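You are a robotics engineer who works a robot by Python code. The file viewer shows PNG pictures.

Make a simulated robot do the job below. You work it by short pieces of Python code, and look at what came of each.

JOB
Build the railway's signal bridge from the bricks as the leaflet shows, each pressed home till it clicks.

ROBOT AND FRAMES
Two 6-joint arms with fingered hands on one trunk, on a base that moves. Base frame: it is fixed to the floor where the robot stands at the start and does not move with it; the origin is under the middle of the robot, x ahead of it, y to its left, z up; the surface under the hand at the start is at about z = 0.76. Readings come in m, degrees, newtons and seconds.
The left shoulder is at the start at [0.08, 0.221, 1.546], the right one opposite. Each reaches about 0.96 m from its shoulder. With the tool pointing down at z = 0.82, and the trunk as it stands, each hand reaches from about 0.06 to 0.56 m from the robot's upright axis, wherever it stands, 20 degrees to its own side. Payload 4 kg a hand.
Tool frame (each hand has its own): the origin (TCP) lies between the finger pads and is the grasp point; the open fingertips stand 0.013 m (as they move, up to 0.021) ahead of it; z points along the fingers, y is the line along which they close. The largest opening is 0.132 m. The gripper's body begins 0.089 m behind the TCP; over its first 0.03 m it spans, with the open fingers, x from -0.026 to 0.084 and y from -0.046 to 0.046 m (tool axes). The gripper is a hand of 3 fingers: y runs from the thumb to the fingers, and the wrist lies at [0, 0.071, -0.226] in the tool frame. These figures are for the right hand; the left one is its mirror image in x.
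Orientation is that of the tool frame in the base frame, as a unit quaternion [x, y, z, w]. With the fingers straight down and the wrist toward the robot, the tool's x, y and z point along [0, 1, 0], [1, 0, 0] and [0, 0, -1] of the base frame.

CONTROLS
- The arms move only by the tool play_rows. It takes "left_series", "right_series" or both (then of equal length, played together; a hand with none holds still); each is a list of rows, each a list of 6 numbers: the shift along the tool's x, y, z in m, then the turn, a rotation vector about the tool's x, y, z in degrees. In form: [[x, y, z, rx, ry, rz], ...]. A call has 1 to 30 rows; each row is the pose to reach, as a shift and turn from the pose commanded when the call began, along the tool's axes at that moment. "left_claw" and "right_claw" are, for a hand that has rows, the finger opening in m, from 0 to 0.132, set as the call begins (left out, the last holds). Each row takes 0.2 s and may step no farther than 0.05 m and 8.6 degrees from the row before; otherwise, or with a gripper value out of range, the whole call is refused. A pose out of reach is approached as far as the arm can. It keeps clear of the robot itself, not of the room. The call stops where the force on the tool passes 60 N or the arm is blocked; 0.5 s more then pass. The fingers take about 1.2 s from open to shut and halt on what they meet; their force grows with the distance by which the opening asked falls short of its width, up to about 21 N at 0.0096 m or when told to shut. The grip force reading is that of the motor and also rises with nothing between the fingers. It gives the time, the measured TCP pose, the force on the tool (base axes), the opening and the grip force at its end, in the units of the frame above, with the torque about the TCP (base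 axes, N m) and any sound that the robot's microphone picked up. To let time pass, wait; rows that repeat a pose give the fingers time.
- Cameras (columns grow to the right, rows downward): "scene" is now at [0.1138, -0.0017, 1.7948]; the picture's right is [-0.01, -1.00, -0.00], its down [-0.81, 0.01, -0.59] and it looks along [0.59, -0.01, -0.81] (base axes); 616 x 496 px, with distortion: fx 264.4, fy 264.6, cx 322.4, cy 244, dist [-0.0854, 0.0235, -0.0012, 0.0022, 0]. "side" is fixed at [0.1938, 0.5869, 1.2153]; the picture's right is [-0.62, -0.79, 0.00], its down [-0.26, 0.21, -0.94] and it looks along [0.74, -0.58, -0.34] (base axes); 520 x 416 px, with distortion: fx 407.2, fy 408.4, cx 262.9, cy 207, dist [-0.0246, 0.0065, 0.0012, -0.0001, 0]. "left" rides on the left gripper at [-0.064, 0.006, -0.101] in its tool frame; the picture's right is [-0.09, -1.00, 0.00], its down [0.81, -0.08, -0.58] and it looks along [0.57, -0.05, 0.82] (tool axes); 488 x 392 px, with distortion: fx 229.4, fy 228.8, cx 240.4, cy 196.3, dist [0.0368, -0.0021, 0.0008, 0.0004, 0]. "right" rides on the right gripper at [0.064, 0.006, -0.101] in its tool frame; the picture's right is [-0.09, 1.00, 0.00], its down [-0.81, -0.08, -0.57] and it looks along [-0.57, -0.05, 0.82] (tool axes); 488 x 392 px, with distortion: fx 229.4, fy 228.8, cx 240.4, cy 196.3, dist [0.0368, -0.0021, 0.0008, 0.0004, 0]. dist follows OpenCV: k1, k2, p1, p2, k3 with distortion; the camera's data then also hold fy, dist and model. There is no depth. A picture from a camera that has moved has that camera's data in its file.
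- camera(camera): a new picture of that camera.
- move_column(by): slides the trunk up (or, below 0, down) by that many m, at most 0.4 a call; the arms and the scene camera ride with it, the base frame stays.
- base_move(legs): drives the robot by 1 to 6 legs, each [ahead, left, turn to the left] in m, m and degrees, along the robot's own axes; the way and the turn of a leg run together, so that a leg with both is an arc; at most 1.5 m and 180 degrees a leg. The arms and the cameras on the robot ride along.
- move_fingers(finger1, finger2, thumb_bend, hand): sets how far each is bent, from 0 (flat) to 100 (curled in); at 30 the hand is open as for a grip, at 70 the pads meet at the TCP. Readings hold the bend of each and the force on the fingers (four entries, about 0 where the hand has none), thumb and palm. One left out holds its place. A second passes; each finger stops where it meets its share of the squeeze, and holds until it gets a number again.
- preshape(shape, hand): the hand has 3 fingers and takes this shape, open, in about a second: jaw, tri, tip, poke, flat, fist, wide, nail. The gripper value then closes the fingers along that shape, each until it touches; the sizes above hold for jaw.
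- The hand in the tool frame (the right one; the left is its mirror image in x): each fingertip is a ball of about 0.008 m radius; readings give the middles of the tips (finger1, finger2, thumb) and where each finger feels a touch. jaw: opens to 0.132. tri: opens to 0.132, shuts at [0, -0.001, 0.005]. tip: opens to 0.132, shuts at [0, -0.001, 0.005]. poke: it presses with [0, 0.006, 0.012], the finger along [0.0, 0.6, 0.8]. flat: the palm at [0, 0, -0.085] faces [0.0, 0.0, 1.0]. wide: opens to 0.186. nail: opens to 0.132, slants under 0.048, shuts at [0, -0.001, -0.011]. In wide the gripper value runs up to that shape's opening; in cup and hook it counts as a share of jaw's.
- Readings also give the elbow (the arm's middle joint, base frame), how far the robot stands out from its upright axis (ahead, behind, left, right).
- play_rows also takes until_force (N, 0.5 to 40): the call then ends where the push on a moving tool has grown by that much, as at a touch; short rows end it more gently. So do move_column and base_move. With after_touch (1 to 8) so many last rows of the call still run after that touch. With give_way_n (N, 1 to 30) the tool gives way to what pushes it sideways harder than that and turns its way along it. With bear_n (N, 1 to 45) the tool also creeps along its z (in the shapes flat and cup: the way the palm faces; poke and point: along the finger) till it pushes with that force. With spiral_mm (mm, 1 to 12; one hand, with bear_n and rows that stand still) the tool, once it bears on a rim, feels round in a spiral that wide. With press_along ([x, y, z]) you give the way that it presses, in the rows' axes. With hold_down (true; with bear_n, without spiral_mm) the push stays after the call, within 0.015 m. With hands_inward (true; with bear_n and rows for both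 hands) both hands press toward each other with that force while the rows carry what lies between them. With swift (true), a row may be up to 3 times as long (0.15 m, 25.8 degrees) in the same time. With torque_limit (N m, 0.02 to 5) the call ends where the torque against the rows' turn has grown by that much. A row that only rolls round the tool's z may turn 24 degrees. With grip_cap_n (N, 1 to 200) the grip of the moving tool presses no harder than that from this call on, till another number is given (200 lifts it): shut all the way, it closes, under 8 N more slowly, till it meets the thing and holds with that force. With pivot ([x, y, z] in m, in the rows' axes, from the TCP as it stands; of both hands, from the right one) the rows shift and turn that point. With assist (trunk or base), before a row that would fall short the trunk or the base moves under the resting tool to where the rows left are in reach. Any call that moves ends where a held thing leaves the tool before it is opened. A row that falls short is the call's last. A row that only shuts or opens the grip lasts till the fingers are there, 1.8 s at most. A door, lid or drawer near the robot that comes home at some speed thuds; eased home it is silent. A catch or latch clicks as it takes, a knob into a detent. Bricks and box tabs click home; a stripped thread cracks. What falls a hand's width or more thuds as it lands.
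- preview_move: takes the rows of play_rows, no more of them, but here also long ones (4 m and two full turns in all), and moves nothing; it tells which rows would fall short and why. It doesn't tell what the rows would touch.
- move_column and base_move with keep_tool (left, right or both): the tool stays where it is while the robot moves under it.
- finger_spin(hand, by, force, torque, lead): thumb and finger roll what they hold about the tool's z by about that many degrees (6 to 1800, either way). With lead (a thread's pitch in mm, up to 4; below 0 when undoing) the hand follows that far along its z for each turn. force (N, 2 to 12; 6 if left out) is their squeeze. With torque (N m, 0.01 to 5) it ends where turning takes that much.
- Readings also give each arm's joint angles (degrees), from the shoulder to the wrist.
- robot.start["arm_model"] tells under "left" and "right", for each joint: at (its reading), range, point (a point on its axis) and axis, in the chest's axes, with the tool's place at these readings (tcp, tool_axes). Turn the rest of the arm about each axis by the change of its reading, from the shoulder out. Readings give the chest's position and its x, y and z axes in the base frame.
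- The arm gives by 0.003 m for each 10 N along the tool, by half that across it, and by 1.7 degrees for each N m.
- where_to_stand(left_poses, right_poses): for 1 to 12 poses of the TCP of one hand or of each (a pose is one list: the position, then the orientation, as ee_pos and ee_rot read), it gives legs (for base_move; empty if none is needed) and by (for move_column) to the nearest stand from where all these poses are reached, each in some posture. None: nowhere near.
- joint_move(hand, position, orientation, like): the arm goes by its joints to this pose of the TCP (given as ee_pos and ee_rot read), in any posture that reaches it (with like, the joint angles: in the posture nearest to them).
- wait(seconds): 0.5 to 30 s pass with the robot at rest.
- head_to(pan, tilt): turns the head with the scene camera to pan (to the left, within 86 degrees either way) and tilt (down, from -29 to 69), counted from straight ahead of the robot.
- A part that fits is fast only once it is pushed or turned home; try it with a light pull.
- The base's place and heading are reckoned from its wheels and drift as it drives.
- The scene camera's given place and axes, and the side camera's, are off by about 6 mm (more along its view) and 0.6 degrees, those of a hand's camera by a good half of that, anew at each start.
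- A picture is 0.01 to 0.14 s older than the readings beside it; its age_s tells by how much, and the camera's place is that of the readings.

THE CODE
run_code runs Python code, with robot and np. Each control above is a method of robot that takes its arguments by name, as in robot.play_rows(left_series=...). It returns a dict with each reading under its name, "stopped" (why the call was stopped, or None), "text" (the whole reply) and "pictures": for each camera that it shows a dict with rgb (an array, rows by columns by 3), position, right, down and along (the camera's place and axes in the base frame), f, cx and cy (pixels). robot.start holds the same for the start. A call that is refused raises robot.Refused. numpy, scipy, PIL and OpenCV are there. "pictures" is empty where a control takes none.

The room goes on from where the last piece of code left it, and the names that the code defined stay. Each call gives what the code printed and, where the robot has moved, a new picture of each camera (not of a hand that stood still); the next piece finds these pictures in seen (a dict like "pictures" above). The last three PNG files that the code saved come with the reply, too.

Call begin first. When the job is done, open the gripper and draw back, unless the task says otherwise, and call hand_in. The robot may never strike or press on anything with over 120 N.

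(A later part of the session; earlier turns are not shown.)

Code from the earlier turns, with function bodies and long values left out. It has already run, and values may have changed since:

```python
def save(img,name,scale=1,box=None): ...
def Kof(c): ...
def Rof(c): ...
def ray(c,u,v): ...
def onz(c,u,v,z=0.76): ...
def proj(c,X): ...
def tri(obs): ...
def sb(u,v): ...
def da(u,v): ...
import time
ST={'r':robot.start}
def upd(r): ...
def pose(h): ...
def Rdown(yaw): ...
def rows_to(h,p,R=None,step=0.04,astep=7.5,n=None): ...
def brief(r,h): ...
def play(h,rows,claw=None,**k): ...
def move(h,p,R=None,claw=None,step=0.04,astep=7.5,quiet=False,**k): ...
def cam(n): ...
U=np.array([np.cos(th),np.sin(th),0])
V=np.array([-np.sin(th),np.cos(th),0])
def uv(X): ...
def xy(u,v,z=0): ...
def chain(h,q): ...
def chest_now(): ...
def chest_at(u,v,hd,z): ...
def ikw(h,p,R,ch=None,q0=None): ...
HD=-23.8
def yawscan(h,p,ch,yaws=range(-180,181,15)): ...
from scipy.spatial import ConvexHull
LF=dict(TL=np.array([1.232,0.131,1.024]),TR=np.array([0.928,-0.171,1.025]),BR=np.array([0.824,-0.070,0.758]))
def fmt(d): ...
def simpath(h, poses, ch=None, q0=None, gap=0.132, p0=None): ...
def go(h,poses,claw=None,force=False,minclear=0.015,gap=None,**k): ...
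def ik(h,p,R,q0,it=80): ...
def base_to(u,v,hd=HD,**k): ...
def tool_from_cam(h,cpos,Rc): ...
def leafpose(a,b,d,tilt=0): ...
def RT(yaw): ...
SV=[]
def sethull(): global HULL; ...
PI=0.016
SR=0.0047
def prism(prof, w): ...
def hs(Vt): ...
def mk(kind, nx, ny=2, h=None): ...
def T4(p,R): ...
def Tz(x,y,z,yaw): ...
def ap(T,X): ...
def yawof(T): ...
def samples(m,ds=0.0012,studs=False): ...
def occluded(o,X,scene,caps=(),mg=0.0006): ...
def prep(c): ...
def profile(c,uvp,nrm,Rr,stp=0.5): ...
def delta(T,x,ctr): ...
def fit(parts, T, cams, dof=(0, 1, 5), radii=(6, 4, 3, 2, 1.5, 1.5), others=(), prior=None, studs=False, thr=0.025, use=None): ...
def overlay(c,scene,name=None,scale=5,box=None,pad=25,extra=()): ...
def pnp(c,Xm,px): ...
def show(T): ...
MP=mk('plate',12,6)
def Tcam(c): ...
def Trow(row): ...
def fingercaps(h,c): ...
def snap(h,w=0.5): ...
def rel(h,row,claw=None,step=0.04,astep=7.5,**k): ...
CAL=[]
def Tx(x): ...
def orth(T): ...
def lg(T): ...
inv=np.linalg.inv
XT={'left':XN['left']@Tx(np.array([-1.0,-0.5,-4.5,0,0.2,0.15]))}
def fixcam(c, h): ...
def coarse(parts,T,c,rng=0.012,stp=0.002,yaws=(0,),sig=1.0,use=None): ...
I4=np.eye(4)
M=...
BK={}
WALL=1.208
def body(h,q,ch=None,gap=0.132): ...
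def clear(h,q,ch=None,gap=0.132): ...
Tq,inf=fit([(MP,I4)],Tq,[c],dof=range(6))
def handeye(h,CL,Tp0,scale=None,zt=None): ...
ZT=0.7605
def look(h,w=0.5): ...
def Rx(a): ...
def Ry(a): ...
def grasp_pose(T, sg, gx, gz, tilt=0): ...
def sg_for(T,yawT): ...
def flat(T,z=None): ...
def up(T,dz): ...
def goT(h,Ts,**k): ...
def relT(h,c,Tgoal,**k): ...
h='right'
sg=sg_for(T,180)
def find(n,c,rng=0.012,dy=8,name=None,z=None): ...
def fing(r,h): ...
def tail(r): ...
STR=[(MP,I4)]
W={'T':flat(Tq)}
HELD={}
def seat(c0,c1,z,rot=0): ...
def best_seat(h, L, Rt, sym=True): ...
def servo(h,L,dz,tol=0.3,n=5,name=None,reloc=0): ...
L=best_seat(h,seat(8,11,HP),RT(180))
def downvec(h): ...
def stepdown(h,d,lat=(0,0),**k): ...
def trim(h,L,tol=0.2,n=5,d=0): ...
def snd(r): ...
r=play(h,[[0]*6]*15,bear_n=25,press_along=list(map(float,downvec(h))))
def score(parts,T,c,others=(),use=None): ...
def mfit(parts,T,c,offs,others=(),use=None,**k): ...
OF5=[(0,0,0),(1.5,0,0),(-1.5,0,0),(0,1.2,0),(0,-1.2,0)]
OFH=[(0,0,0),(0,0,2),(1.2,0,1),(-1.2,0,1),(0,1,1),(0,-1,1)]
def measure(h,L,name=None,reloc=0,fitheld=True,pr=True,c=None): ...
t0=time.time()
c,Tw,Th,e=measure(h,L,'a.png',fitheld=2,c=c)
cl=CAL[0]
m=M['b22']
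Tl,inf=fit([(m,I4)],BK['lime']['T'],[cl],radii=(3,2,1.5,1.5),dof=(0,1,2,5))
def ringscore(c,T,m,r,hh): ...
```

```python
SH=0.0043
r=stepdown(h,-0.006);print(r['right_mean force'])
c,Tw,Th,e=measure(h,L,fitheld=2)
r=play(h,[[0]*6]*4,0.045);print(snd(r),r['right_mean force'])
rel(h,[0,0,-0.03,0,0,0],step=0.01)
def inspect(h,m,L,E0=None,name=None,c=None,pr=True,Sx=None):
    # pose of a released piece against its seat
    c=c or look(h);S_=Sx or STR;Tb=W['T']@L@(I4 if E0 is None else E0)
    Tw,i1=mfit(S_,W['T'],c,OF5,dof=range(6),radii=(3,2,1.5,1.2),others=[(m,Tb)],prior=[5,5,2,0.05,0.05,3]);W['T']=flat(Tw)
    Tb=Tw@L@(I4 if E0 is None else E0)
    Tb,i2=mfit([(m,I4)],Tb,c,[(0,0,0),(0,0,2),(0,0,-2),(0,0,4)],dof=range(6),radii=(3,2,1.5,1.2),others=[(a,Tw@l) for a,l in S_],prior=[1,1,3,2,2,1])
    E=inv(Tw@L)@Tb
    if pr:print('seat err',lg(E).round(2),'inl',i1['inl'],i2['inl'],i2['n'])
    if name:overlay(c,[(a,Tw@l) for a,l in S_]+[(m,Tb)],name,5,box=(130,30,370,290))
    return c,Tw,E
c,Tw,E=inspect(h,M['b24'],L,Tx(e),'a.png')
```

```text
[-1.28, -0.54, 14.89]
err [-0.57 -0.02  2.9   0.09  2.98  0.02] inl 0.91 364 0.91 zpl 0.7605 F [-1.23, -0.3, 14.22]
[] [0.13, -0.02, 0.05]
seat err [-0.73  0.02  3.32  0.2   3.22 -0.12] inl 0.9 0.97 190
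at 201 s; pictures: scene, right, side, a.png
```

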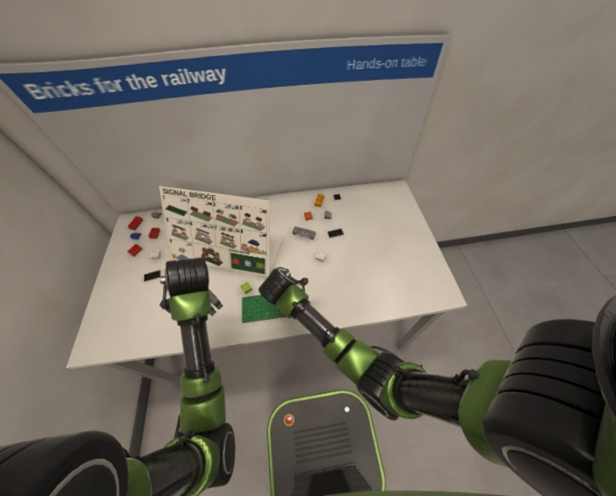

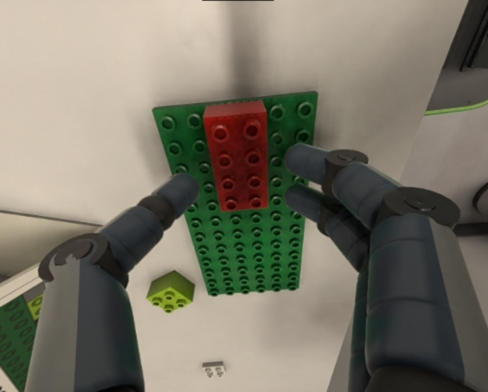

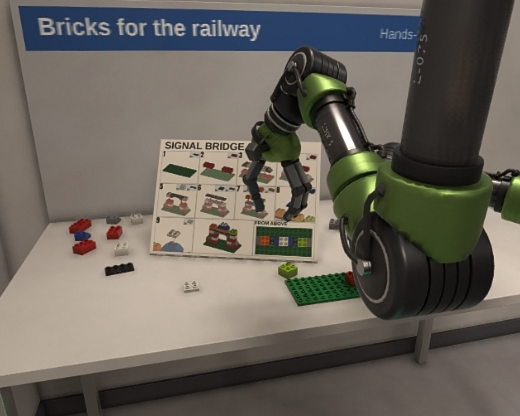

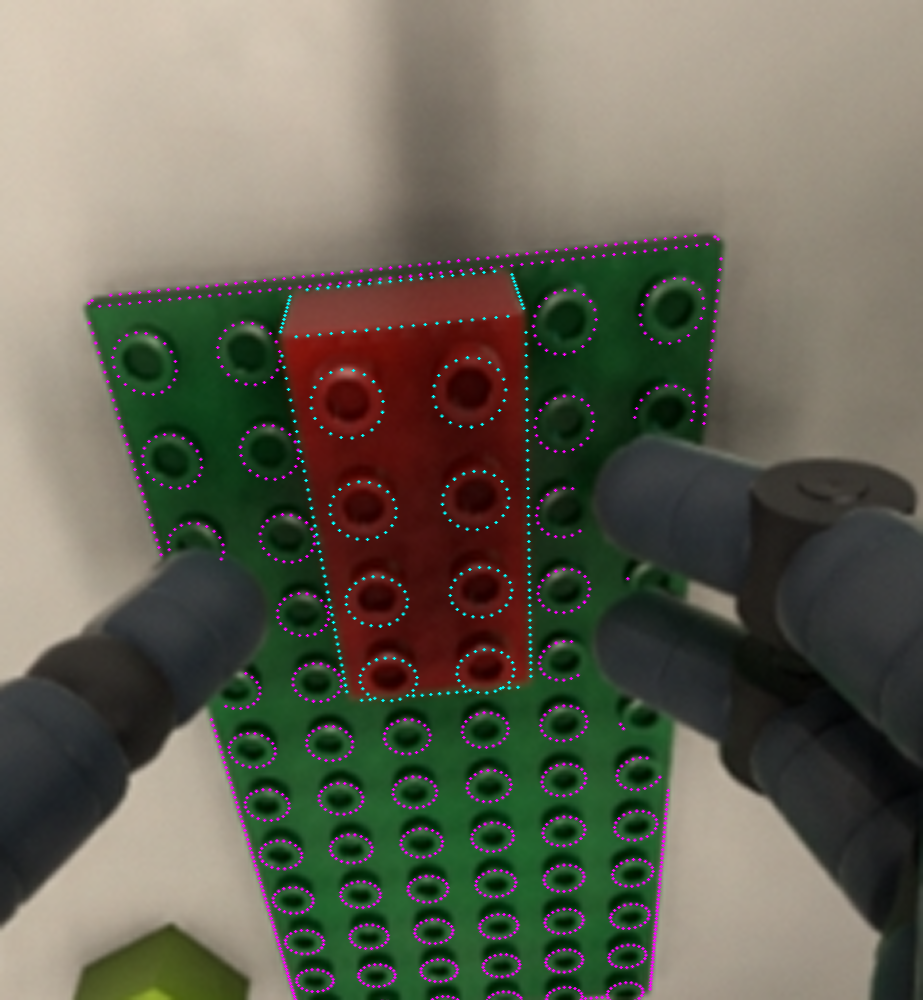

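```python
def press_pose(h,Tw,L,m,px,dz,E=I4):
    T=Tw@L;sg=sg_for(T,(np.degrees(np.arctan2(*pose(h)[1][1::-1,1]))-HD))
    return grasp_pose(T,sg,px,m['h']+SH+0.008+dz)
m=M['b24']
r=play(h,[[0]*6]*4,0.0);print(fing(r,h))
c=look(h);Tw,_=mfit(STR,W['T'],c,OF5[:3],dof=(0,1,2,5),radii=(3,2,1.5),others=[(m,W['T']@L@E)])
relT(h,c,press_pose(h,Tw,L,m,-0.008,0.007),step=0.008)
c=look(h);Tw,_=mfit(STR,W['T'],c,OF5[:3],dof=(0,1,2,5),radii=(3,2,1.5),others=[(m,W['T']@L@E)]);print(lg(inv(c['tool'])@press_pose(h,Tw,L,m,-0.008,0)))
r=play(h,[[0]*6]*12,bear_n=20);print(snd(r),r['right_mean force'],fing(r,h),r['right_ee_pos'])
c,Tw,E=inspect(h,m,L,E,'a.png')
r=play(h,[[0]*6]*12,bear_n=35);print(snd(r),r['right_mean force'],fing(r,h),r['right_ee_pos'])
c,Tw,E=inspect(h,m,L,E,'b.png')
```

```text
gap=0.0001 gf=21.2 ff=[0.0, 0.0, 0.0, 0.0, 0.0, 0.0] tips=[[0.0124, -0.0007, 0.0038], [-0.0116, -0.0006, 0.0043], [0.0006, -0.003, 0.0003]] F=[0.3, 0.8, -0.5]
[-0.3604  0.5507  7.3703 -0.0039 -0.004   0.0926]
[] [-2.9, -1.86, 15.76] gap=0.0001 gf=17.4 ff=[0.0, 0.0, 0.0, 0.0, 0.0, 0.0] tips=[[0.0119, 0.0004, 0.0029], [-0.0119, -0.0002, 0.0031], [0.0003, -0.0019, 0.0003]] F=[-1.9, -1.5, 19.0] [0.6706, -0.0671, 0.8005]
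seat err [-0.89  0.24  1.69  1.09  1.1   0.24] inl 0.89 0.92 118
['heard: click'] [-6.85, -2.62, 33.39] gap=0.0001 gf=4.8 ff=[0.1, 18.0, 0.0, 0.0, 32.5, 0.0] tips=[[0.0122, 0.0012, 0.0032], [-0.0119, 0.0008, 0.0032], [0.0003, -0.0017, 0.0]] F=[-7.5, -2.3, 35.0] [0.6715, -0.0672, 0.7992]
seat err [-0.73  0.23  1.61  0.62  0.63  0.19] inl 0.95 0.94 110
at 212 s; pictures: scene, right, side, a.png, b.png
```

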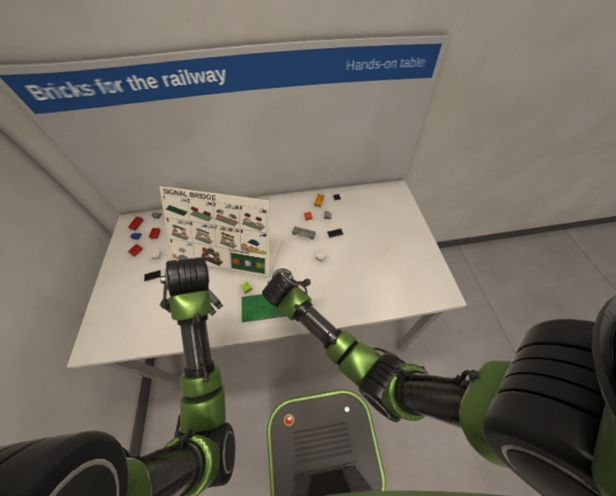

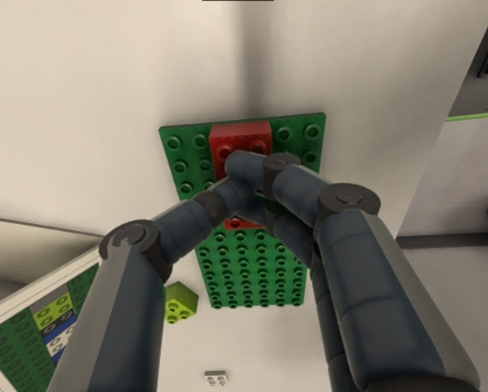

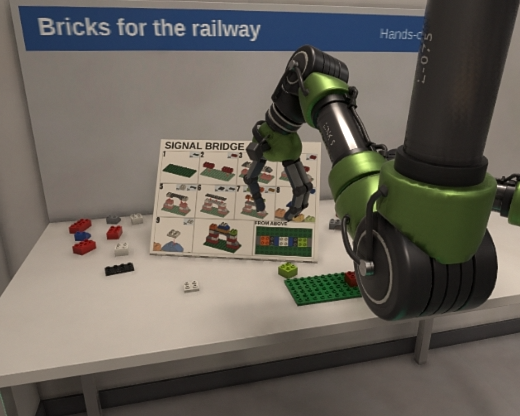

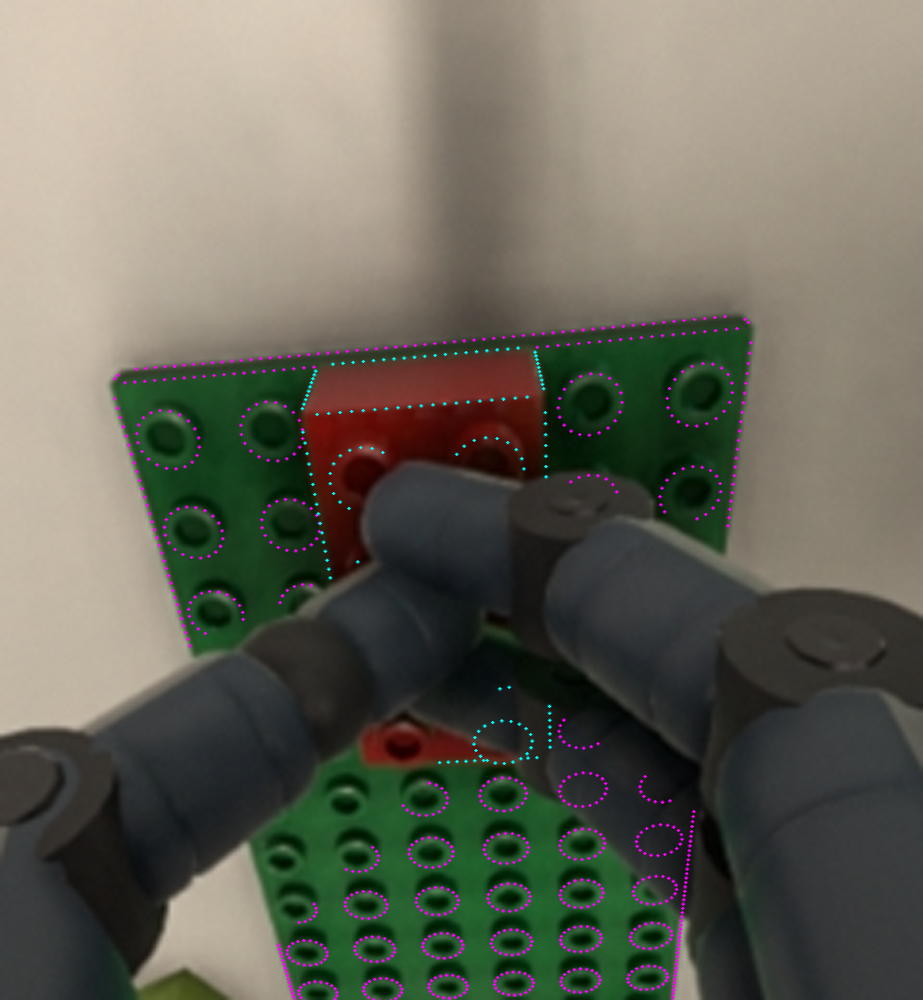

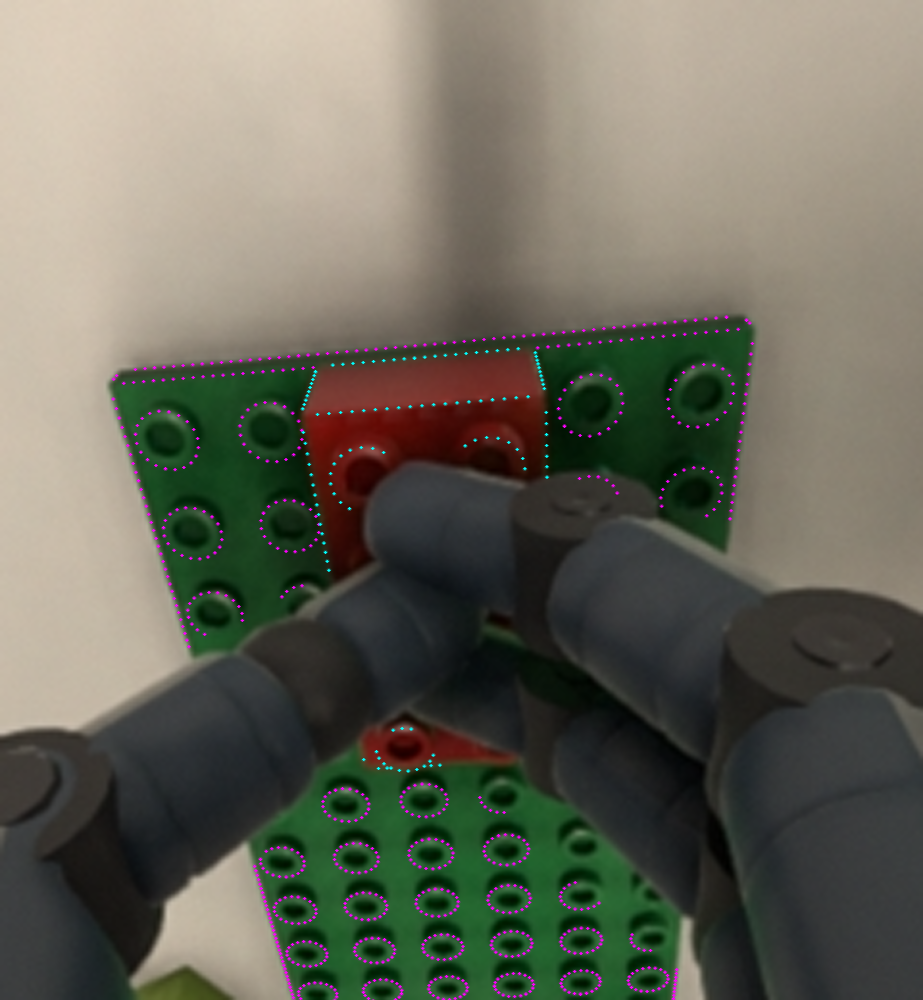

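```python
def fingercaps(h,c):
    r=ST['r'];p,R=pose(h);caps=[]
    for t,s in zip(r[h+'_fingertips'],(1,1,-1)):
        t=np.array(t);g=s*t[1]
        base=np.array([t[0],s*0.036,-0.095]);mid=np.array([t[0],s*(0.036+0.62*g if g<0.045 else 0.05+0.3*g),-0.042])
        k2=np.array([t[0],s*(0.018+0.85*g if g<0.045 else 0.03+0.6*g),-0.012])
        for a,b,r0,r1 in((t,k2,0.0095,0.012),(k2,mid,0.012,0.015),(mid,base,0.014,0.017)):
            for k in np.linspace(0,1,7):caps.append((p+R@(a+(b-a)*k),r0+(r1-r0)*k))
    return caps
rel(h,[0,0,-0.02,0,0,0],step=0.007)
r=play(h,[[0]*6]*4,0.07)
c,Tw,E=inspect(h,m,L,I4,'a.png')
rel(h,[0.02,0,0.0,0,0,0]);c,Tw,E=inspect(h,m,L,I4)
rel(h,[-0.02,0,0.025,0,0,0],step=0.01);c,Tw,E=inspect(h,m,L,I4,'b.png')
rel(h,[0,0,-0.05,0,0,0])
# size check: which widths and heights fit best
for hh in (0.0186,0.0192,0.0198,0.0204):
  for gp in (0.0003,0.0001,-0.0001):
    GAPB=gp;mm_=mk('brick',4,h=hh);T_,i_=fit([(mm_,I4)],Tw@L,[c],dof=(0,1,5),radii=(2,1.5,1.2));print(hh,gp,i_['inl'],i_['med'],lg(inv(Tw@L)@T_).round(2))
GAPB=0.0001
```

```text
seat err [0.01 0.06 1.34 0.62 0.22 0.14] inl 0.16 0.26 91
seat err [ 0.03 -0.21  1.46  0.53 -0.42 -0.16] inl 0.17 0.28 84
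seat err [-0.15  1.14 -3.13 -1.39  0.05  0.33] inl 0.14 0.11 28
0.0186 0.0003 0.08 0.45 [-0.85  1.17 -0.   -0.   -0.   -1.77]
0.0186 0.0001 0.07 0.46 [-0.49  1.01 -0.   -0.   -0.   -2.13]
0.0186 -0.0001 0.06 0.43 [-1.54  0.65 -0.   -0.   -0.   -1.26]
0.0192 0.0003 0.08 0.29 [-0.84  1.05 -0.   -0.   -0.   -2.  ]
0.0192 0.0001 0.06 0.33 [-1.04  0.82 -0.   -0.   -0.   -1.94]
0.0192 -0.0001 0.06 0.2 [-1.15  0.6  -0.   -0.   -0.   -1.94]
0.0198 0.0003 0.07 0.21 [-0.67  0.87 -0.   -0.   -0.   -1.86]
0.0198 0.0001 0.06 0.24 [-0.63  0.84 -0.   -0.   -0.   -2.3 ]
0.0198 -0.0001 0.06 0.24 [-1.81  0.5  -0.   -0.   -0.   -1.93]
0.0204 0.0003 0.07 0.28 [-1.11  0.81 -0.   -0.   -0.   -1.98]
0.0204 0.0001 0.1 0.24 [ 2.04  0.57 -0.   -0.   -0.   -2.09]
0.0204 -0.0001 0.09 0.29 [ 2.23  0.26 -0.   -0.   -0.   -1.88]
at 220 s; pictures: scene, right, side, a.png, b.png
```

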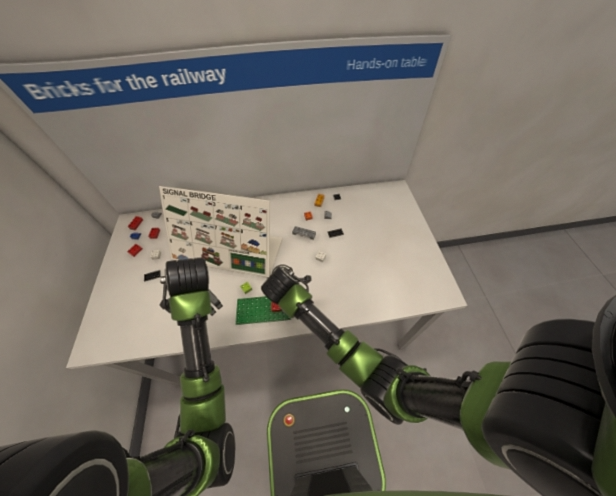

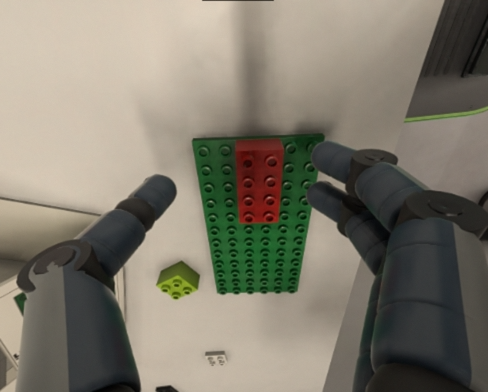

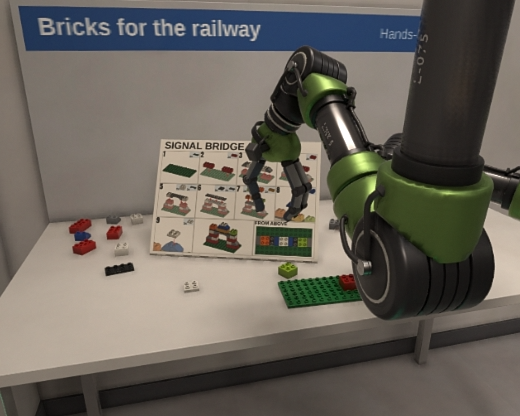

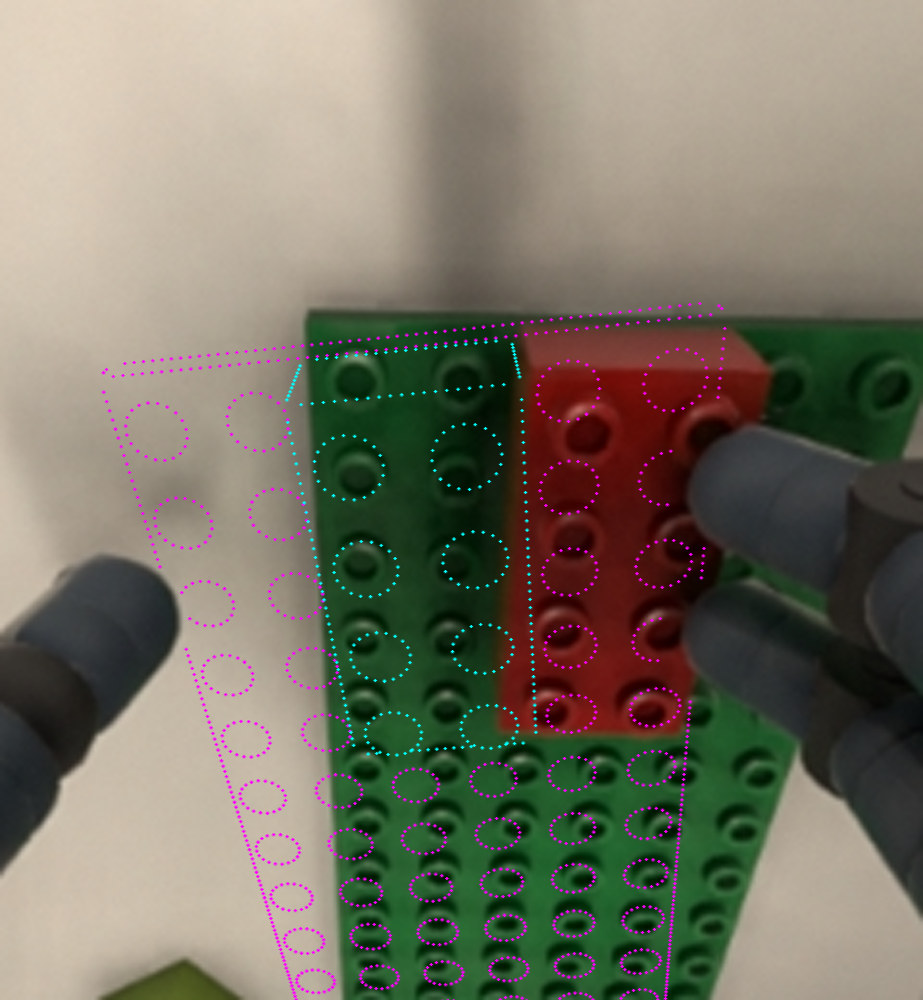

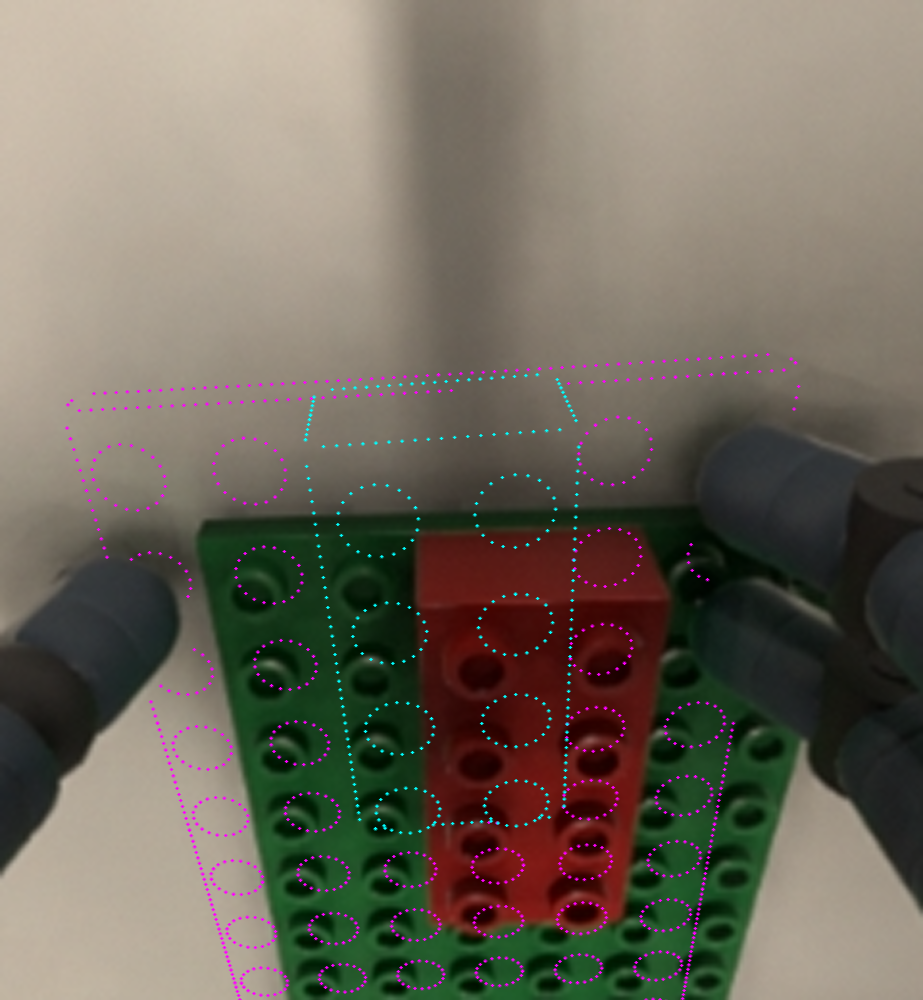

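```python
T_PLATE0=flat(Tq)
STR=[(MP,I4),(M['b24'],L)];PLACED={'red4':L}
def reloc(h,rng=0.03,dy=10,name=None,c=None):
    c=c or look(h)
    Tw,s=coarse(STR,flat(W['T']),c,rng,0.002,np.arange(-dy,dy+.1,1.0))
    Tw,i1=mfit(STR,Tw,c,OF5,dof=range(6),radii=(4,3,2,1.5,1.2),prior=[5,5,2,0.05,0.05,3]);print('plate',show(Tw),i1['inl'],i1['n'],'from start %.1f mm'%(1e3*np.linalg.norm((Tw-T_PLATE0)[:2,3])))
    if name:overlay(c,[(a,Tw@l) for a,l in STR],name,5)
    if i1['inl']<0.55:raise RuntimeError('poor fit')
    W['T']=flat(Tw);return c,Tw
c,Tw=reloc(h,name='a.png');print(uv(pose(h)[0]))
c,Tw,E=inspect(h,m,L,I4,Sx=STR[:1],c=c)
```

```text
plate uvz=[0.6334 0.3008 0.76  ] tilt=[ 0.01 -0.02] yawT=-94.11 0.93 636 from start 22.3 mm
[0.6387 0.2074 0.8271]
seat err [-0.99  0.03  2.    0.22  0.69 -0.12] inl 0.99 0.97 192
at 220 s; pictures: scene, side, a.png
```

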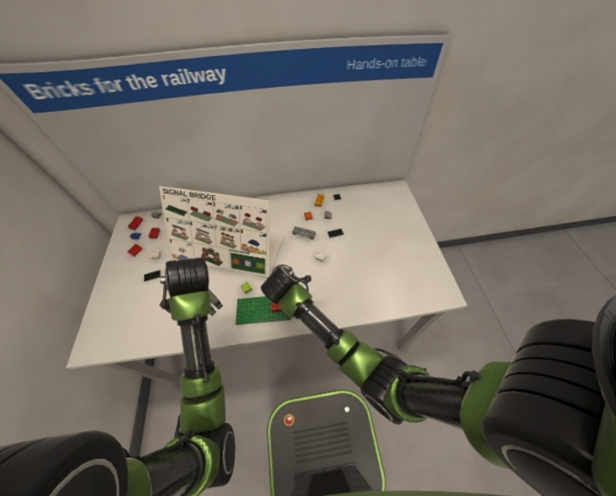

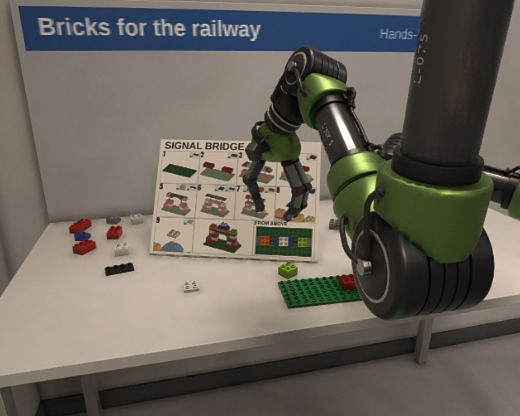

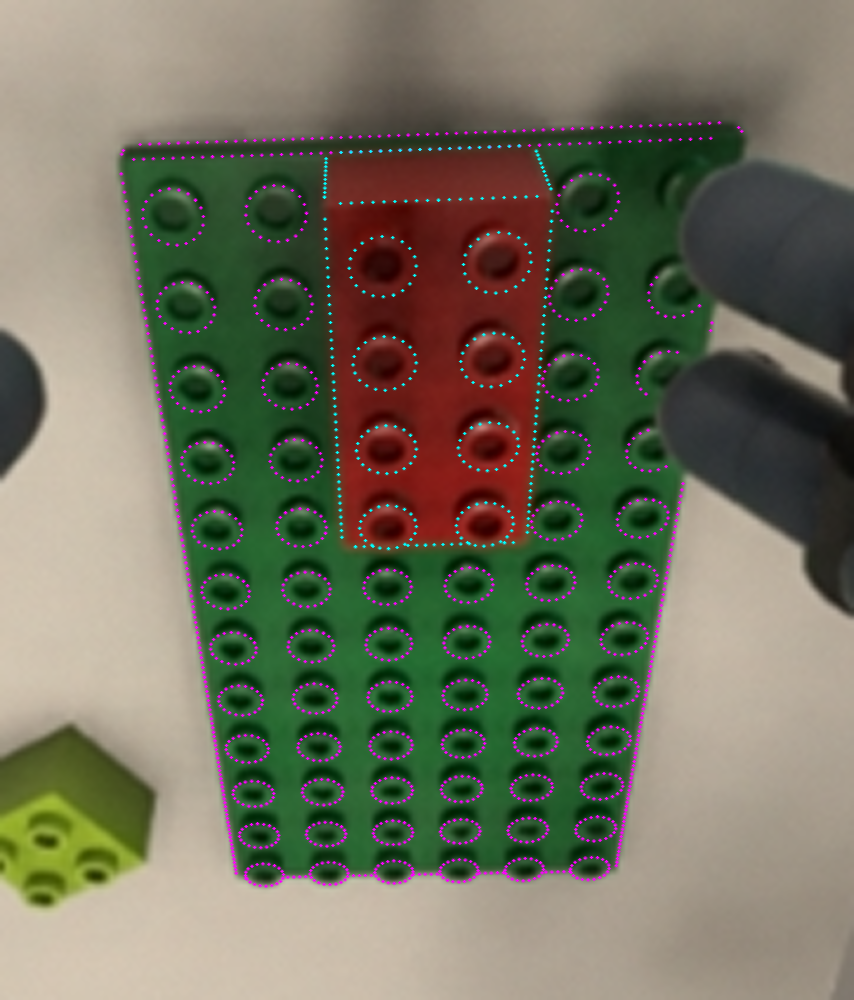

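```python
RI=0.0030;MODE={'e':True,'s':False}
def samples(m,ds=0.0012,studs=False):
    X=[];Tn=[];kd=[]
    if MODE['e'] or studs:
      for a,b in m['E']:
        L=np.linalg.norm(b-a);n=int(L/ds)
        for s in (np.arange(n)+.5)/max(n,1):
            if min(s,1-s)*L>0.0009:X.append(a+(b-a)*s);Tn.append((b-a)/L);kd.append(0)
    if studs or MODE['s']:
        r_=SR if studs else RI
        for s in m['st']:
            for t in np.linspace(0,2*np.pi,20 if studs else 14,endpoint=False):
                X.append(s+[r_*np.cos(t),r_*np.sin(t),SH]);Tn.append([-np.sin(t),np.cos(t),0]);kd.append(1)
    return np.array(X),np.array(Tn),np.array(kd)
cs=c
for e_,s_ in((1,0),(0,1),(1,1)):
  for sh in ((0.0043,) if not s_ else (0.0037,0.0041,0.0045)):
    SH=sh;MODE.update(e=e_,s=s_)
    Ta,ia=fit(STR[:1],Tw,[cs],dof=range(6),radii=(1.5,1.2,1.0),others=[(m,Tw@L)],prior=[5,5,5,0.05,0.05,3],thr=0.015)
    Tb,ib=fit([(m,I4)],Tw@L,[cs],dof=(0,1,2,5),radii=(1.5,1.2,1.0),thr=0.015)
    print(e_,s_,sh,'plate',lg(inv(Tw)@Ta).round(2),ia['inl'],ia['med'],'brick',lg(inv(Tw@L)@Tb).round(2),ib['inl'],ib['med'])
MODE.update(e=1,s=0);SH=0.0043
for pi_ in (0.016,):
  for hh in (0.0186,0.0192,0.0198,0.0204):
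    for gp in (0.0001,-0.0001,-0.0003):
        GAPB=gp;mm_=mk('brick',4,h=hh);T_,i_=fit([(mm_,I4)],Tw@L,[cs],dof=(0,1,5),radii=(2,1.5,1.2));print(hh,gp,i_['inl'],i_['med'],lg(inv(Tw@L)@T_).round(2))
GAPB=0.0001
```

```text
1 0 0.0043 plate [-0.02  0.01 -0.03 -0.   -0.    0.  ] 0.99 0.1 brick [-0.88 -0.03  2.02 -0.   -0.   -0.16] 0.92 0.2
0 1 0.0037 plate [ 0.15 -0.17  0.29 -0.   -0.01  0.13] 0.57 0.48 brick [-0.38  0.01  1.09 -0.   -0.   -0.13] 0.96 0.25
0 1 0.0041 plate [ 0.15 -0.06 -0.08 -0.   -0.01  0.04] 0.55 0.52 brick [-0.38  0.01  0.7  -0.   -0.   -0.14] 0.96 0.25
0 1 0.0045 plate [ 0.24  0.23 -0.22  0.   -0.01 -0.24] 0.58 0.49 brick [-0.38  0.01  0.29 -0.   -0.   -0.14] 0.96 0.25
1 1 0.0037 plate [ 0.01 -0.01  0.1   0.   -0.01  0.  ] 0.7 0.25 brick [-0.83 -0.03  1.87 -0.   -0.   -0.15] 0.94 0.22
1 1 0.0041 plate [ 0.02  0.   -0.13 -0.   -0.01  0.01] 0.71 0.26 brick [-0.87 -0.02  1.72 -0.   -0.   -0.12] 0.92 0.23
1 1 0.0045 plate [ 0.04  0.01 -0.33 -0.   -0.01  0.02] 0.73 0.31 brick [-0.87 -0.    1.52 -0.   -0.   -0.11] 0.84 0.25
0.0186 0.0001 0.62 0.34 [-0.17  0.36  0.    0.    0.    0.22]
0.0186 -0.0001 0.89 0.24 [ 0.78  0.16 -0.   -0.   -0.   -0.24]
0.0186 -0.0003 0.9 0.15 [ 0.96  0.15 -0.   -0.   -0.   -0.25]
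0.0192 0.0001 0.79 0.41 [ 0.29  0.28 -0.   -0.   -0.   -0.12]
0.0192 -0.0001 0.92 0.15 [ 0.47  0.13 -0.   -0.   -0.   -0.26]
0.0192 -0.0003 0.92 0.22 [ 0.63  0.1  -0.   -0.   -0.   -0.19]
0.0198 0.0001 0.9 0.29 [-0.04  0.14  0.   -0.   -0.   -0.11]
0.0198 -0.0001 0.95 0.16 [ 0.15  0.07 -0.   -0.   -0.   -0.23]
0.0198 -0.0003 0.83 0.27 [ 0.34  0.04 -0.    0.    0.    0.02]
0.0204 0.0001 0.97 0.19 [-0.25  0.04  0.   -0.   -0.   -0.23]
0.0204 -0.0001 0.96 0.15 [-0.01  0.02  0.   -0.   -0.   -0.21]
0.0204 -0.0003 0.78 0.27 [ 0.22 -0.02 -0.    0.    0.    0.01]
at 220 s; pictures: none, as the robot has not moved
```

```python
def onx(h,u,v,x):
    X=XT[h];c0=dict(seen['right']);c0.update(position=X[:3,3],right=X[:3,0],down=X[:3,1],along=X[:3,2]);d=ray(c0,u,v);return X[:3,3]+d*(x-X[0,3])/d[0]
print('gap .028',onx('right',328,158,0.021),onx('right',400,200,0.024),onx('right',172,207,0.006),onx('right',90,243,0.012))
print('gap .05',onx('right',350,158,0.021),onx('right',420,202,0.024),onx('right',153,209,0.006),onx('right',68,253,0.012))
print('gap 0',onx('right',282,160,0.021),onx('right',347,194,0.024),onx('right',212,206,0.006),onx('right',128,236,0.012))
O=np.zeros(3)
def xy(u,v,z=0):return O+U*u+V*v+np.array([0,0,z])
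def uv(X):X=np.array(X)-O;return np.array([X@U,X@V,X[2]])
def drift(D):
    # the map as a whole is moved by the planar transform D
    global O,U,V,HD,T_PLATE0
    O=ap(D,O[None])[0];O[2]=0;U=D[:3,:3]@U;V=D[:3,:3]@V;HD=np.degrees(np.arctan2(U[1],U[0]))
    for b in BK.values():b['T']=D@b['T']
    for k in LF:LF[k]=ap(D,LF[k][None])[0]
    W['T']=D@W['T'];T_PLATE0=D@T_PLATE0;sethull()
def sethull():
    global HULL
    LF['BL']=LF['BR']+LF['TL']-LF['TR'];bk=U*0.172-V*0.065
    HULL=ConvexHull(np.array(list(LF.values())+[LF['BR']+bk,LF['BL']+bk])).equations
for c_,names,hh in ((SV[0],'w4 w1 greyL red1 blue1 red2 red3 w2 blackL wp'.split(),'left'),(SV[1],'blue2 yellow orange greyR blackR arch w3'.split(),'right')):
    old=np.array(c_['position']);fixcam(c_,hh)
    for n_ in names:
        m_=M[BK[n_]['k']];T_,s_=coarse([(m_,I4)],flat(BK[n_]['T']),c_,0.014,0.001,np.arange(-6,7,3));T_,i_=fit([(m_,I4)],T_,[c_],radii=(2,1.5,1.2));BK[n_]['T']=T_;print(n_,show(T_),i_['inl'])
BK['black22']['T']=Tz(*xy(1.126,-0.072,ZT),HD+90);BK.pop('red4')
```

```text
gap .028 [ 0.021   0.0366 -0.0151] [ 0.024   0.0446 -0.0488] [ 0.006  -0.0299 -0.02  ] [ 0.012  -0.0496 -0.0448]
gap .05 [ 0.021   0.0444 -0.0167] [ 0.024   0.0487 -0.0501] [ 0.006  -0.0381 -0.0204] [ 0.012  -0.0546 -0.0486]
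gap 0 [ 0.021   0.0186 -0.0134] [ 0.024   0.0325 -0.0443] [ 0.006  -0.0121 -0.0214] [ 0.012  -0.0377 -0.0428]
w4 uvz=[1.156  0.6003 0.7605] tilt=[0. 0.] yawT=105.20 0.96
w1 uvz=[1.1459 0.7012 0.7605] tilt=[0. 0.] yawT=101.42 0.9
greyL uvz=[1.1663 0.7698 0.7605] tilt=[0. 0.] yawT=-20.26 0.98
red1 uvz=[1.131  0.8594 0.7605] tilt=[0. 0.] yawT=157.47 0.91
blue1 uvz=[1.0589 0.8428 0.7605] tilt=[0. 0.] yawT=-14.30 0.83
red2 uvz=[0.9761 0.8274 0.7605] tilt=[0. 0.] yawT=140.49 0.77
red3 uvz=[1.0549 0.7585 0.7605] tilt=[0. 0.] yawT=171.66 0.86
w2 uvz=[0.9349 0.732  0.7605] tilt=[0. 0.] yawT=86.34 0.86
blackL uvz=[0.8403 0.7326 0.7605] tilt=[0. 0.] yawT=99.23 0.73
wp uvz=[0.7188 0.5789 0.7605] tilt=[0. 0.] yawT=90.73 0.78
blue2 uvz=[1.1412 0.5107 0.7605] tilt=[0. 0.] yawT=-79.37 0.62
yellow uvz=[1.1114 0.015  0.7605] tilt=[0. 0.] yawT=156.14 0.79
orange uvz=[1.027  0.0799 0.7605] tilt=[0. 0.] yawT=98.62 0.96
greyR uvz=[ 1.0181 -0.0074  0.7605] tilt=[0. 0.] yawT=-102.91 0.83
blackR uvz=[ 0.9174 -0.0207  0.7605] tilt=[0. 0.] yawT=95.68 0.42
arch uvz=[0.9366 0.1116 0.7605] tilt=[0. 0.] yawT=61.79 0.75
w3 uvz=[0.809  0.0619 0.7605] tilt=[0. 0.] yawT=53.19 0.73
at 220 s; pictures: none, as the robot has not moved
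```

```python
def fspheres(gap,tips=None):
    out=[]
    for i,(x,s) in enumerate(((0.012,1),(-0.012,1),(0,-1))):
        g=gap/2+0.008 if tips is None else s*tips[i][1];tz=0.0047 if tips is None else tips[i][2]
        if s>0:j=(0.0186+0.80*g if g<0.034 else 0.024+0.64*g,-0.016);k=(0.0325+0.5*g if g<0.034 else 0.036+0.4*g,-0.048)
        else:j=(0.011+0.82*g,-0.02);k=(0.037+0.53*g if g<0.034 else 0.04+0.44*g,-0.046)
        pts=[(g,tz,0.008),(*j,0.0095),(*k,0.0125),(0.034,-0.09,0.015)]
        for a,b in zip(pts[:-1],pts[1:]):
            for t in (0,0.25,0.5,0.75):
                p=np.array(a)*(1-t)+np.array(b)*t;out.append((x,s*p[0],p[1],p[2]))
    return np.array(out)
def fingercaps(h,c):
    r=ST['r'];p,R=pose(h);tips=sorted(r[h+'_fingertips'][:2],key=lambda t:-t[0])+[r[h+'_fingertips'][2]]
    return [(p+R@s[:3],s[3]+0.002) for s in fspheres(0,tips)]
def handspheres(h,gap):
    sx=1 if h=='right' else -1
    return np.vstack([fspheres(gap),[(0,0,-0.125,0.046),(sx*0.070,0.006,-0.11,0.024),(sx*0.04,0.006,-0.13,0.025),(0,0.02,-0.16,0.045)]])
def body(h,q,ch=None,gap=0.132):
    cp,cR=ch or chest_now();t,R,pts,axs=chain(h,q)
    t=cR@t+cp;R=cR@R;pts=pts@cR.T+cp
    out=[]
    for s in np.linspace(0,1,6):out.append(np.r_[pts[1]+(pts[3]-pts[1])*s,0.07])
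    for s in np.linspace(0,1,14):out.append(np.r_[pts[3]+(pts[5]-pts[3])*s,0.06 if s<0.35 else 0.042])
    out.append(np.r_[pts[5],0.058]);out.append(np.r_[pts[6],0.045])
    Hs=handspheres(h,gap);return np.vstack([out,np.c_[Hs[:,:3]@R.T+t,Hs[:,3]]])
def boxdist(X,m,T):
    Y=ap(inv(T),X);hh=m['h']+SH;d=np.abs(Y-[0,0,hh/2])-[m['nx']*PI/2,PI*(3 if m is MP else 1),hh/2]
    return np.linalg.norm(np.maximum(d,0),axis=1)+np.minimum(d.max(1),0)
SKIP=set()
def clear(h,q,ch=None,gap=0.132):
    B=body(h,q,ch,gap);X=B[:,:3];r=B[:,3]
    dl=((X@HULL[:,:3].T+HULL[:,3]).max(1)-r).min();db=0.2
    low=X[:,2]-r<0.95
    if low.any():
        obs=[(M[b['k']],b['T']) for n,b in BK.items() if n not in SKIP]+([] if 'STR' in SKIP else [(m,W['T']@l) for m,l in STR])
        tip=X[low][X[low][:,2].argmin()]
        for m,T in obs:
            if np.linalg.norm(T[:2,3]-tip[:2])<0.25:db=min(db,(boxdist(X[low],m,T)-r[low]).min())
    return dict(leaf=dl,back=(WALL-(X-O)@U-r).min(),wall=(1.09-(X-O)@V-r).min(),table=(X[:,2]-ZT-r).min(),bricks=db)
QREF={'left':[0,20,0,70,-30,-65,-130],'right':[0,20,0,70,-30,-65,-130]}
def stands(h,Ts,us=(0.14,0.25,0.35,0.42),vs=None,zs=(1.48,1.41,1.34,1.28),gap=0.046,top=4,hd=0):
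    res=[];v0=uv(Ts[0][:3,3])[1]+(-0.22 if h=='left' else 0.22)
    for u in us:
        for v in (vs if vs is not None else v0+np.arange(-0.3,0.31,0.1)):
            if v>0.66 or v<-0.05:continue
            for z in zs:
                ch=chest_at(u,v,HD+hd,z);q=np.array(QREF[h],float);mm=99;cl=None;ok=True
                for T in Ts:
                    q,e,mg=ikw(h,T[:3,3],T[:3,:3],ch,q)
                    if e>1e-3:ok=False;break
                    mm=min(mm,mg,abs(q[5])-10);c_=clear(h,q,ch,gap);cl=c_ if cl is None else {k:min(cl[k],c_[k]) for k in cl}
                if ok:res.append((min(mm,25)+min(cl['leaf'],0.04)*500+min(cl['back'],0.03)*300-u*10,u,v,z,mm,cl,q))
    res.sort(key=lambda a:-a[0])
    for a in res[:top]:print('  u=%.2f v=%.2f z=%.2f margin=%.0f'%a[1:5],fmt(a[5]),a[6].round(0))
    return res
def yawT(T):return (np.degrees(np.arctan2(T[1,1],T[0,1]))-HD+180)%360-180
for n_,yw in (('red1',-110),('w1',-80),('w1',-170),('w4',-75),('w4',-165),('greyL',-110),('blue1',-105),('red2',-130),('red3',-100)):
    T=flat(BK[n_]['T']);
    if BK[n_]['k']=='b22':T=max([T,T@Tz(0,0,0,90)],key=lambda t:abs(t[:3,1]@RT(yw)[:,1]))
    Tg=grasp_pose(T,sg_for(T,yw),0,0.0135);SKIP={n_};print(n_,round(yawT(Tg)));stands('left',[Tg,up(Tg,0.08)],us=(0.35,0.42,0.46),top=2)
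SKIP=set()
```

```text
red1 -113
  u=0.42 v=0.44 z=1.28 margin=33 leaf=0.077 back=0.031 wall=0.169 table=0.006 bricks=0.023 [  12.   42.    0.   64.  -32.  -82. -127.]
  u=0.42 v=0.54 z=1.34 margin=30 leaf=0.097 back=0.031 wall=0.169 table=0.006 bricks=0.023 [   3.   38.    0.   61.  -36.  -81. -116.]
w1 -79
  u=0.46 v=0.38 z=1.34 margin=15 leaf=-0.023 back=-0.010 wall=0.324 table=0.006 bricks=0.018 [   3.   41.    0.   54.  -40. -100.  -87.]
  u=0.46 v=0.48 z=1.34 margin=9 leaf=-0.012 back=-0.010 wall=0.318 table=0.006 bricks=0.018 [  -6.   42.    0.   53.  -39. -106.  -80.]
w1 -169
  u=0.46 v=0.58 z=1.41 margin=20 leaf=0.024 back=-0.002 wall=0.217 table=0.006 bricks=0.033 [ -12.   27.    0.   67.  -18.  -58. -152.]
  u=0.42 v=0.58 z=1.34 margin=17 leaf=0.024 back=-0.002 wall=0.217 table=0.006 bricks=0.033 [ -11.   35.    0.   66.  -16.  -64. -155.]
w4 -75
  u=0.46 v=0.18 z=1.28 margin=15 leaf=-0.030 back=-0.025 wall=0.426 table=0.006 bricks=0.018 [  12.   48.    0.   52.  -41. -100.  -94.]
  u=0.46 v=0.28 z=1.34 margin=5 leaf=-0.019 back=-0.025 wall=0.426 table=0.006 bricks=0.018 [   3.   45.    0.   48.  -40. -100.  -82.]
w4 -165
  u=0.46 v=0.48 z=1.41 margin=25 leaf=-0.042 back=-0.012 wall=0.318 table=0.006 bricks=0.045 [ -12.   29.    0.   64.  -20.  -58. -147.]
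  u=0.46 v=0.58 z=1.34 margin=31 leaf=-0.044 back=-0.012 wall=0.218 table=0.006 bricks=0.045 [ -22.   35.    0.   66.  -24.  -69. -141.]
greyL -110
  u=0.46 v=0.55 z=1.34 margin=27 leaf=0.046 back=-0.004 wall=0.249 table=0.006 bricks=0.001 [  -6.   38.    0.   60.  -39.  -88. -106.]
  u=0.42 v=0.55 z=1.28 margin=24 leaf=0.044 back=-0.004 wall=0.249 table=0.006 bricks=0.001 [  -6.   48.    0.   53.  -39.  -89. -108.]
blue1 -104
  u=0.35 v=0.42 z=1.28 margin=30 leaf=0.066 back=0.103 wall=0.183 table=0.006 bricks=0.016 [  12.   43.    0.   61.  -35.  -85. -120.]
  u=0.35 v=0.52 z=1.34 margin=27 leaf=0.078 back=0.103 wall=0.183 table=0.006 bricks=0.016 [   3.   40.    0.   58.  -38.  -85. -108.]
red2 -130
  u=0.35 v=0.41 z=1.41 margin=30 leaf=0.076 back=0.186 wall=0.199 table=0.006 bricks=0.031 [  16.   22.    0.   75.  -24.  -65. -142.]
  u=0.35 v=0.41 z=1.34 margin=26 leaf=0.076 back=0.186 wall=0.199 table=0.006 bricks=0.031 [  16.   24.    0.   85.  -22.  -75. -146.]
red3 -98
  u=0.35 v=0.34 z=1.28 margin=27 leaf=0.014 back=0.105 wall=0.267 table=0.006 bricks=0.024 [  12.   44.    0.   60.  -37.  -88. -114.]
  u=0.35 v=0.44 z=1.34 margin=25 leaf=0.014 back=0.105 wall=0.267 table=0.006 bricks=0.024 [   3.   40.    0.   57.  -39.  -88. -103.]
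at 220 s; pictures: none, as the robot has not moved
```

```python
def base_uv():
    x,y,a=ST['r']['robot x, y, heading'];return uv(np.array([x,y,0]))[:2],a
def park(h):
    cp,cR=chest_now();loc=np.array([0.26,-0.58,0]) if h=='right' else np.array([0.30,0.42,0]);p=cp+cR@loc;p[2]=cp[2]-0.41
    d=loc[:2]-[0.074,-0.22 if h=='right' else 0.22];yw=ST['r']['robot x, y, heading'][2]+np.degrees(np.arctan2(d[1],d[0]))+(140 if h=='right' else -140)
    p0,R0=pose(h);p1=p0.copy();p1[2]=max(p0[2],0.95);go(h,[(p1,R0),(p,Rdown(yw))])
def drive(u,v,z=None,hd=0,minc=0.02):
    (u0,v0),a=base_uv();z0=ST['r']['chest position'][2];z=z or z0;bad=False
    for h in('left','right'):
        q=ST['r'][h+'_joint angles'];g=ST['r'][h+'_finger_gap'];cl=None
        for s in np.linspace(0,1,9):
            for zz in {z0,z}:
                c_=clear(h,q,chest_at(u0+(u-u0)*s,v0+(v-v0)*s,a+(HD+hd-a)*s,zz),g);cl=c_ if cl is None else {k:min(cl[k],c_[k]) for k in cl}
        if min(cl.values())<minc:print('drive',h,fmt(cl));bad=True
    if bad:raise RuntimeError('drive refused')
    if z>z0+0.01:upd(robot.move_column(by=float(z-z0)))
    if np.hypot(u-u0,v-v0)>0.01 or abs(HD+hd-a)>1.5:
        x,y,a=ST['r']['robot x, y, heading'];d=xy(u,v)[:2]-[x,y];legs=[]
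        if abs(HD+hd-a)>1.5:legs.append([0,0,float(HD+hd-a)]);a=HD+hd
        b=np.radians(a);loc=np.array([[np.cos(b),np.sin(b)],[-np.sin(b),np.cos(b)]])@d;legs.append([float(loc[0]),float(loc[1]),0])
        r=upd(robot.base_move(legs=legs))
        if r['stopped']:print(snd(r));raise RuntimeError('base stopped')
    if z<z0-0.01:
        r=upd(robot.move_column(by=float(z-z0)))
        if r['stopped']:print(snd(r));raise RuntimeError('column stopped')
    print('stand',base_uv(),ST['r']['chest position'][2])
def reloc_all(h,names,rng=0.025,name=None,c=None,useSTR=False):
    c=c or look(h);ctr=np.mean([BK[n]['T'][:3,3] for n in names],0) if names else W['T'][:3,3];G_=Tz(ctr[0],ctr[1],ZT,0)
    parts=[(M[BK[n]['k']],inv(G_)@flat(BK[n]['T'])) for n in names]+([(m,inv(G_)@W['T']@l) for m,l in STR] if useSTR else [])
    T,s=coarse(parts,G_,c,rng,0.002,np.arange(-2,2.1,0.5));T,inf=fit(parts,T,[c],radii=(3,2,1.5,1.2))
    print('map shift',lg(inv(G_)@T).round(1),inf['inl'],inf['n'])
    if name:overlay(c,[(m,T@l) for m,l in parts],name,4)
    if inf['inl']<0.5:raise RuntimeError('poor fit')
    drift(T@inv(G_));return c
park('right')
drive(0.14,0.48)
go('left',[(xy(0.62,0.80,0.98),RT(-115))],claw=0.07)
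drive(0.30,0.48,1.36)
c=reloc_all('left','w1 greyL red1 blue1 red2 red3 w2 blackL'.split(),name='a.png')
```

```text
right t=226.4 pos=[0.1979, -0.5357, 1.0048] F=[0.3, 0.2, 0.5] gap=0.0707 gf=0.0 stopped=None err 0.0035 0.5
stand (array([0.1439, 0.4857]), -24.9) 1.4155
stand (array([0.2984, 0.479 ]), -24.8) 1.3606
map shift [ 2.3 -0.6  0.   0.   0.  -0.1] 0.83 1280
at 234 s; pictures: scene, right, left, side, a.png
```

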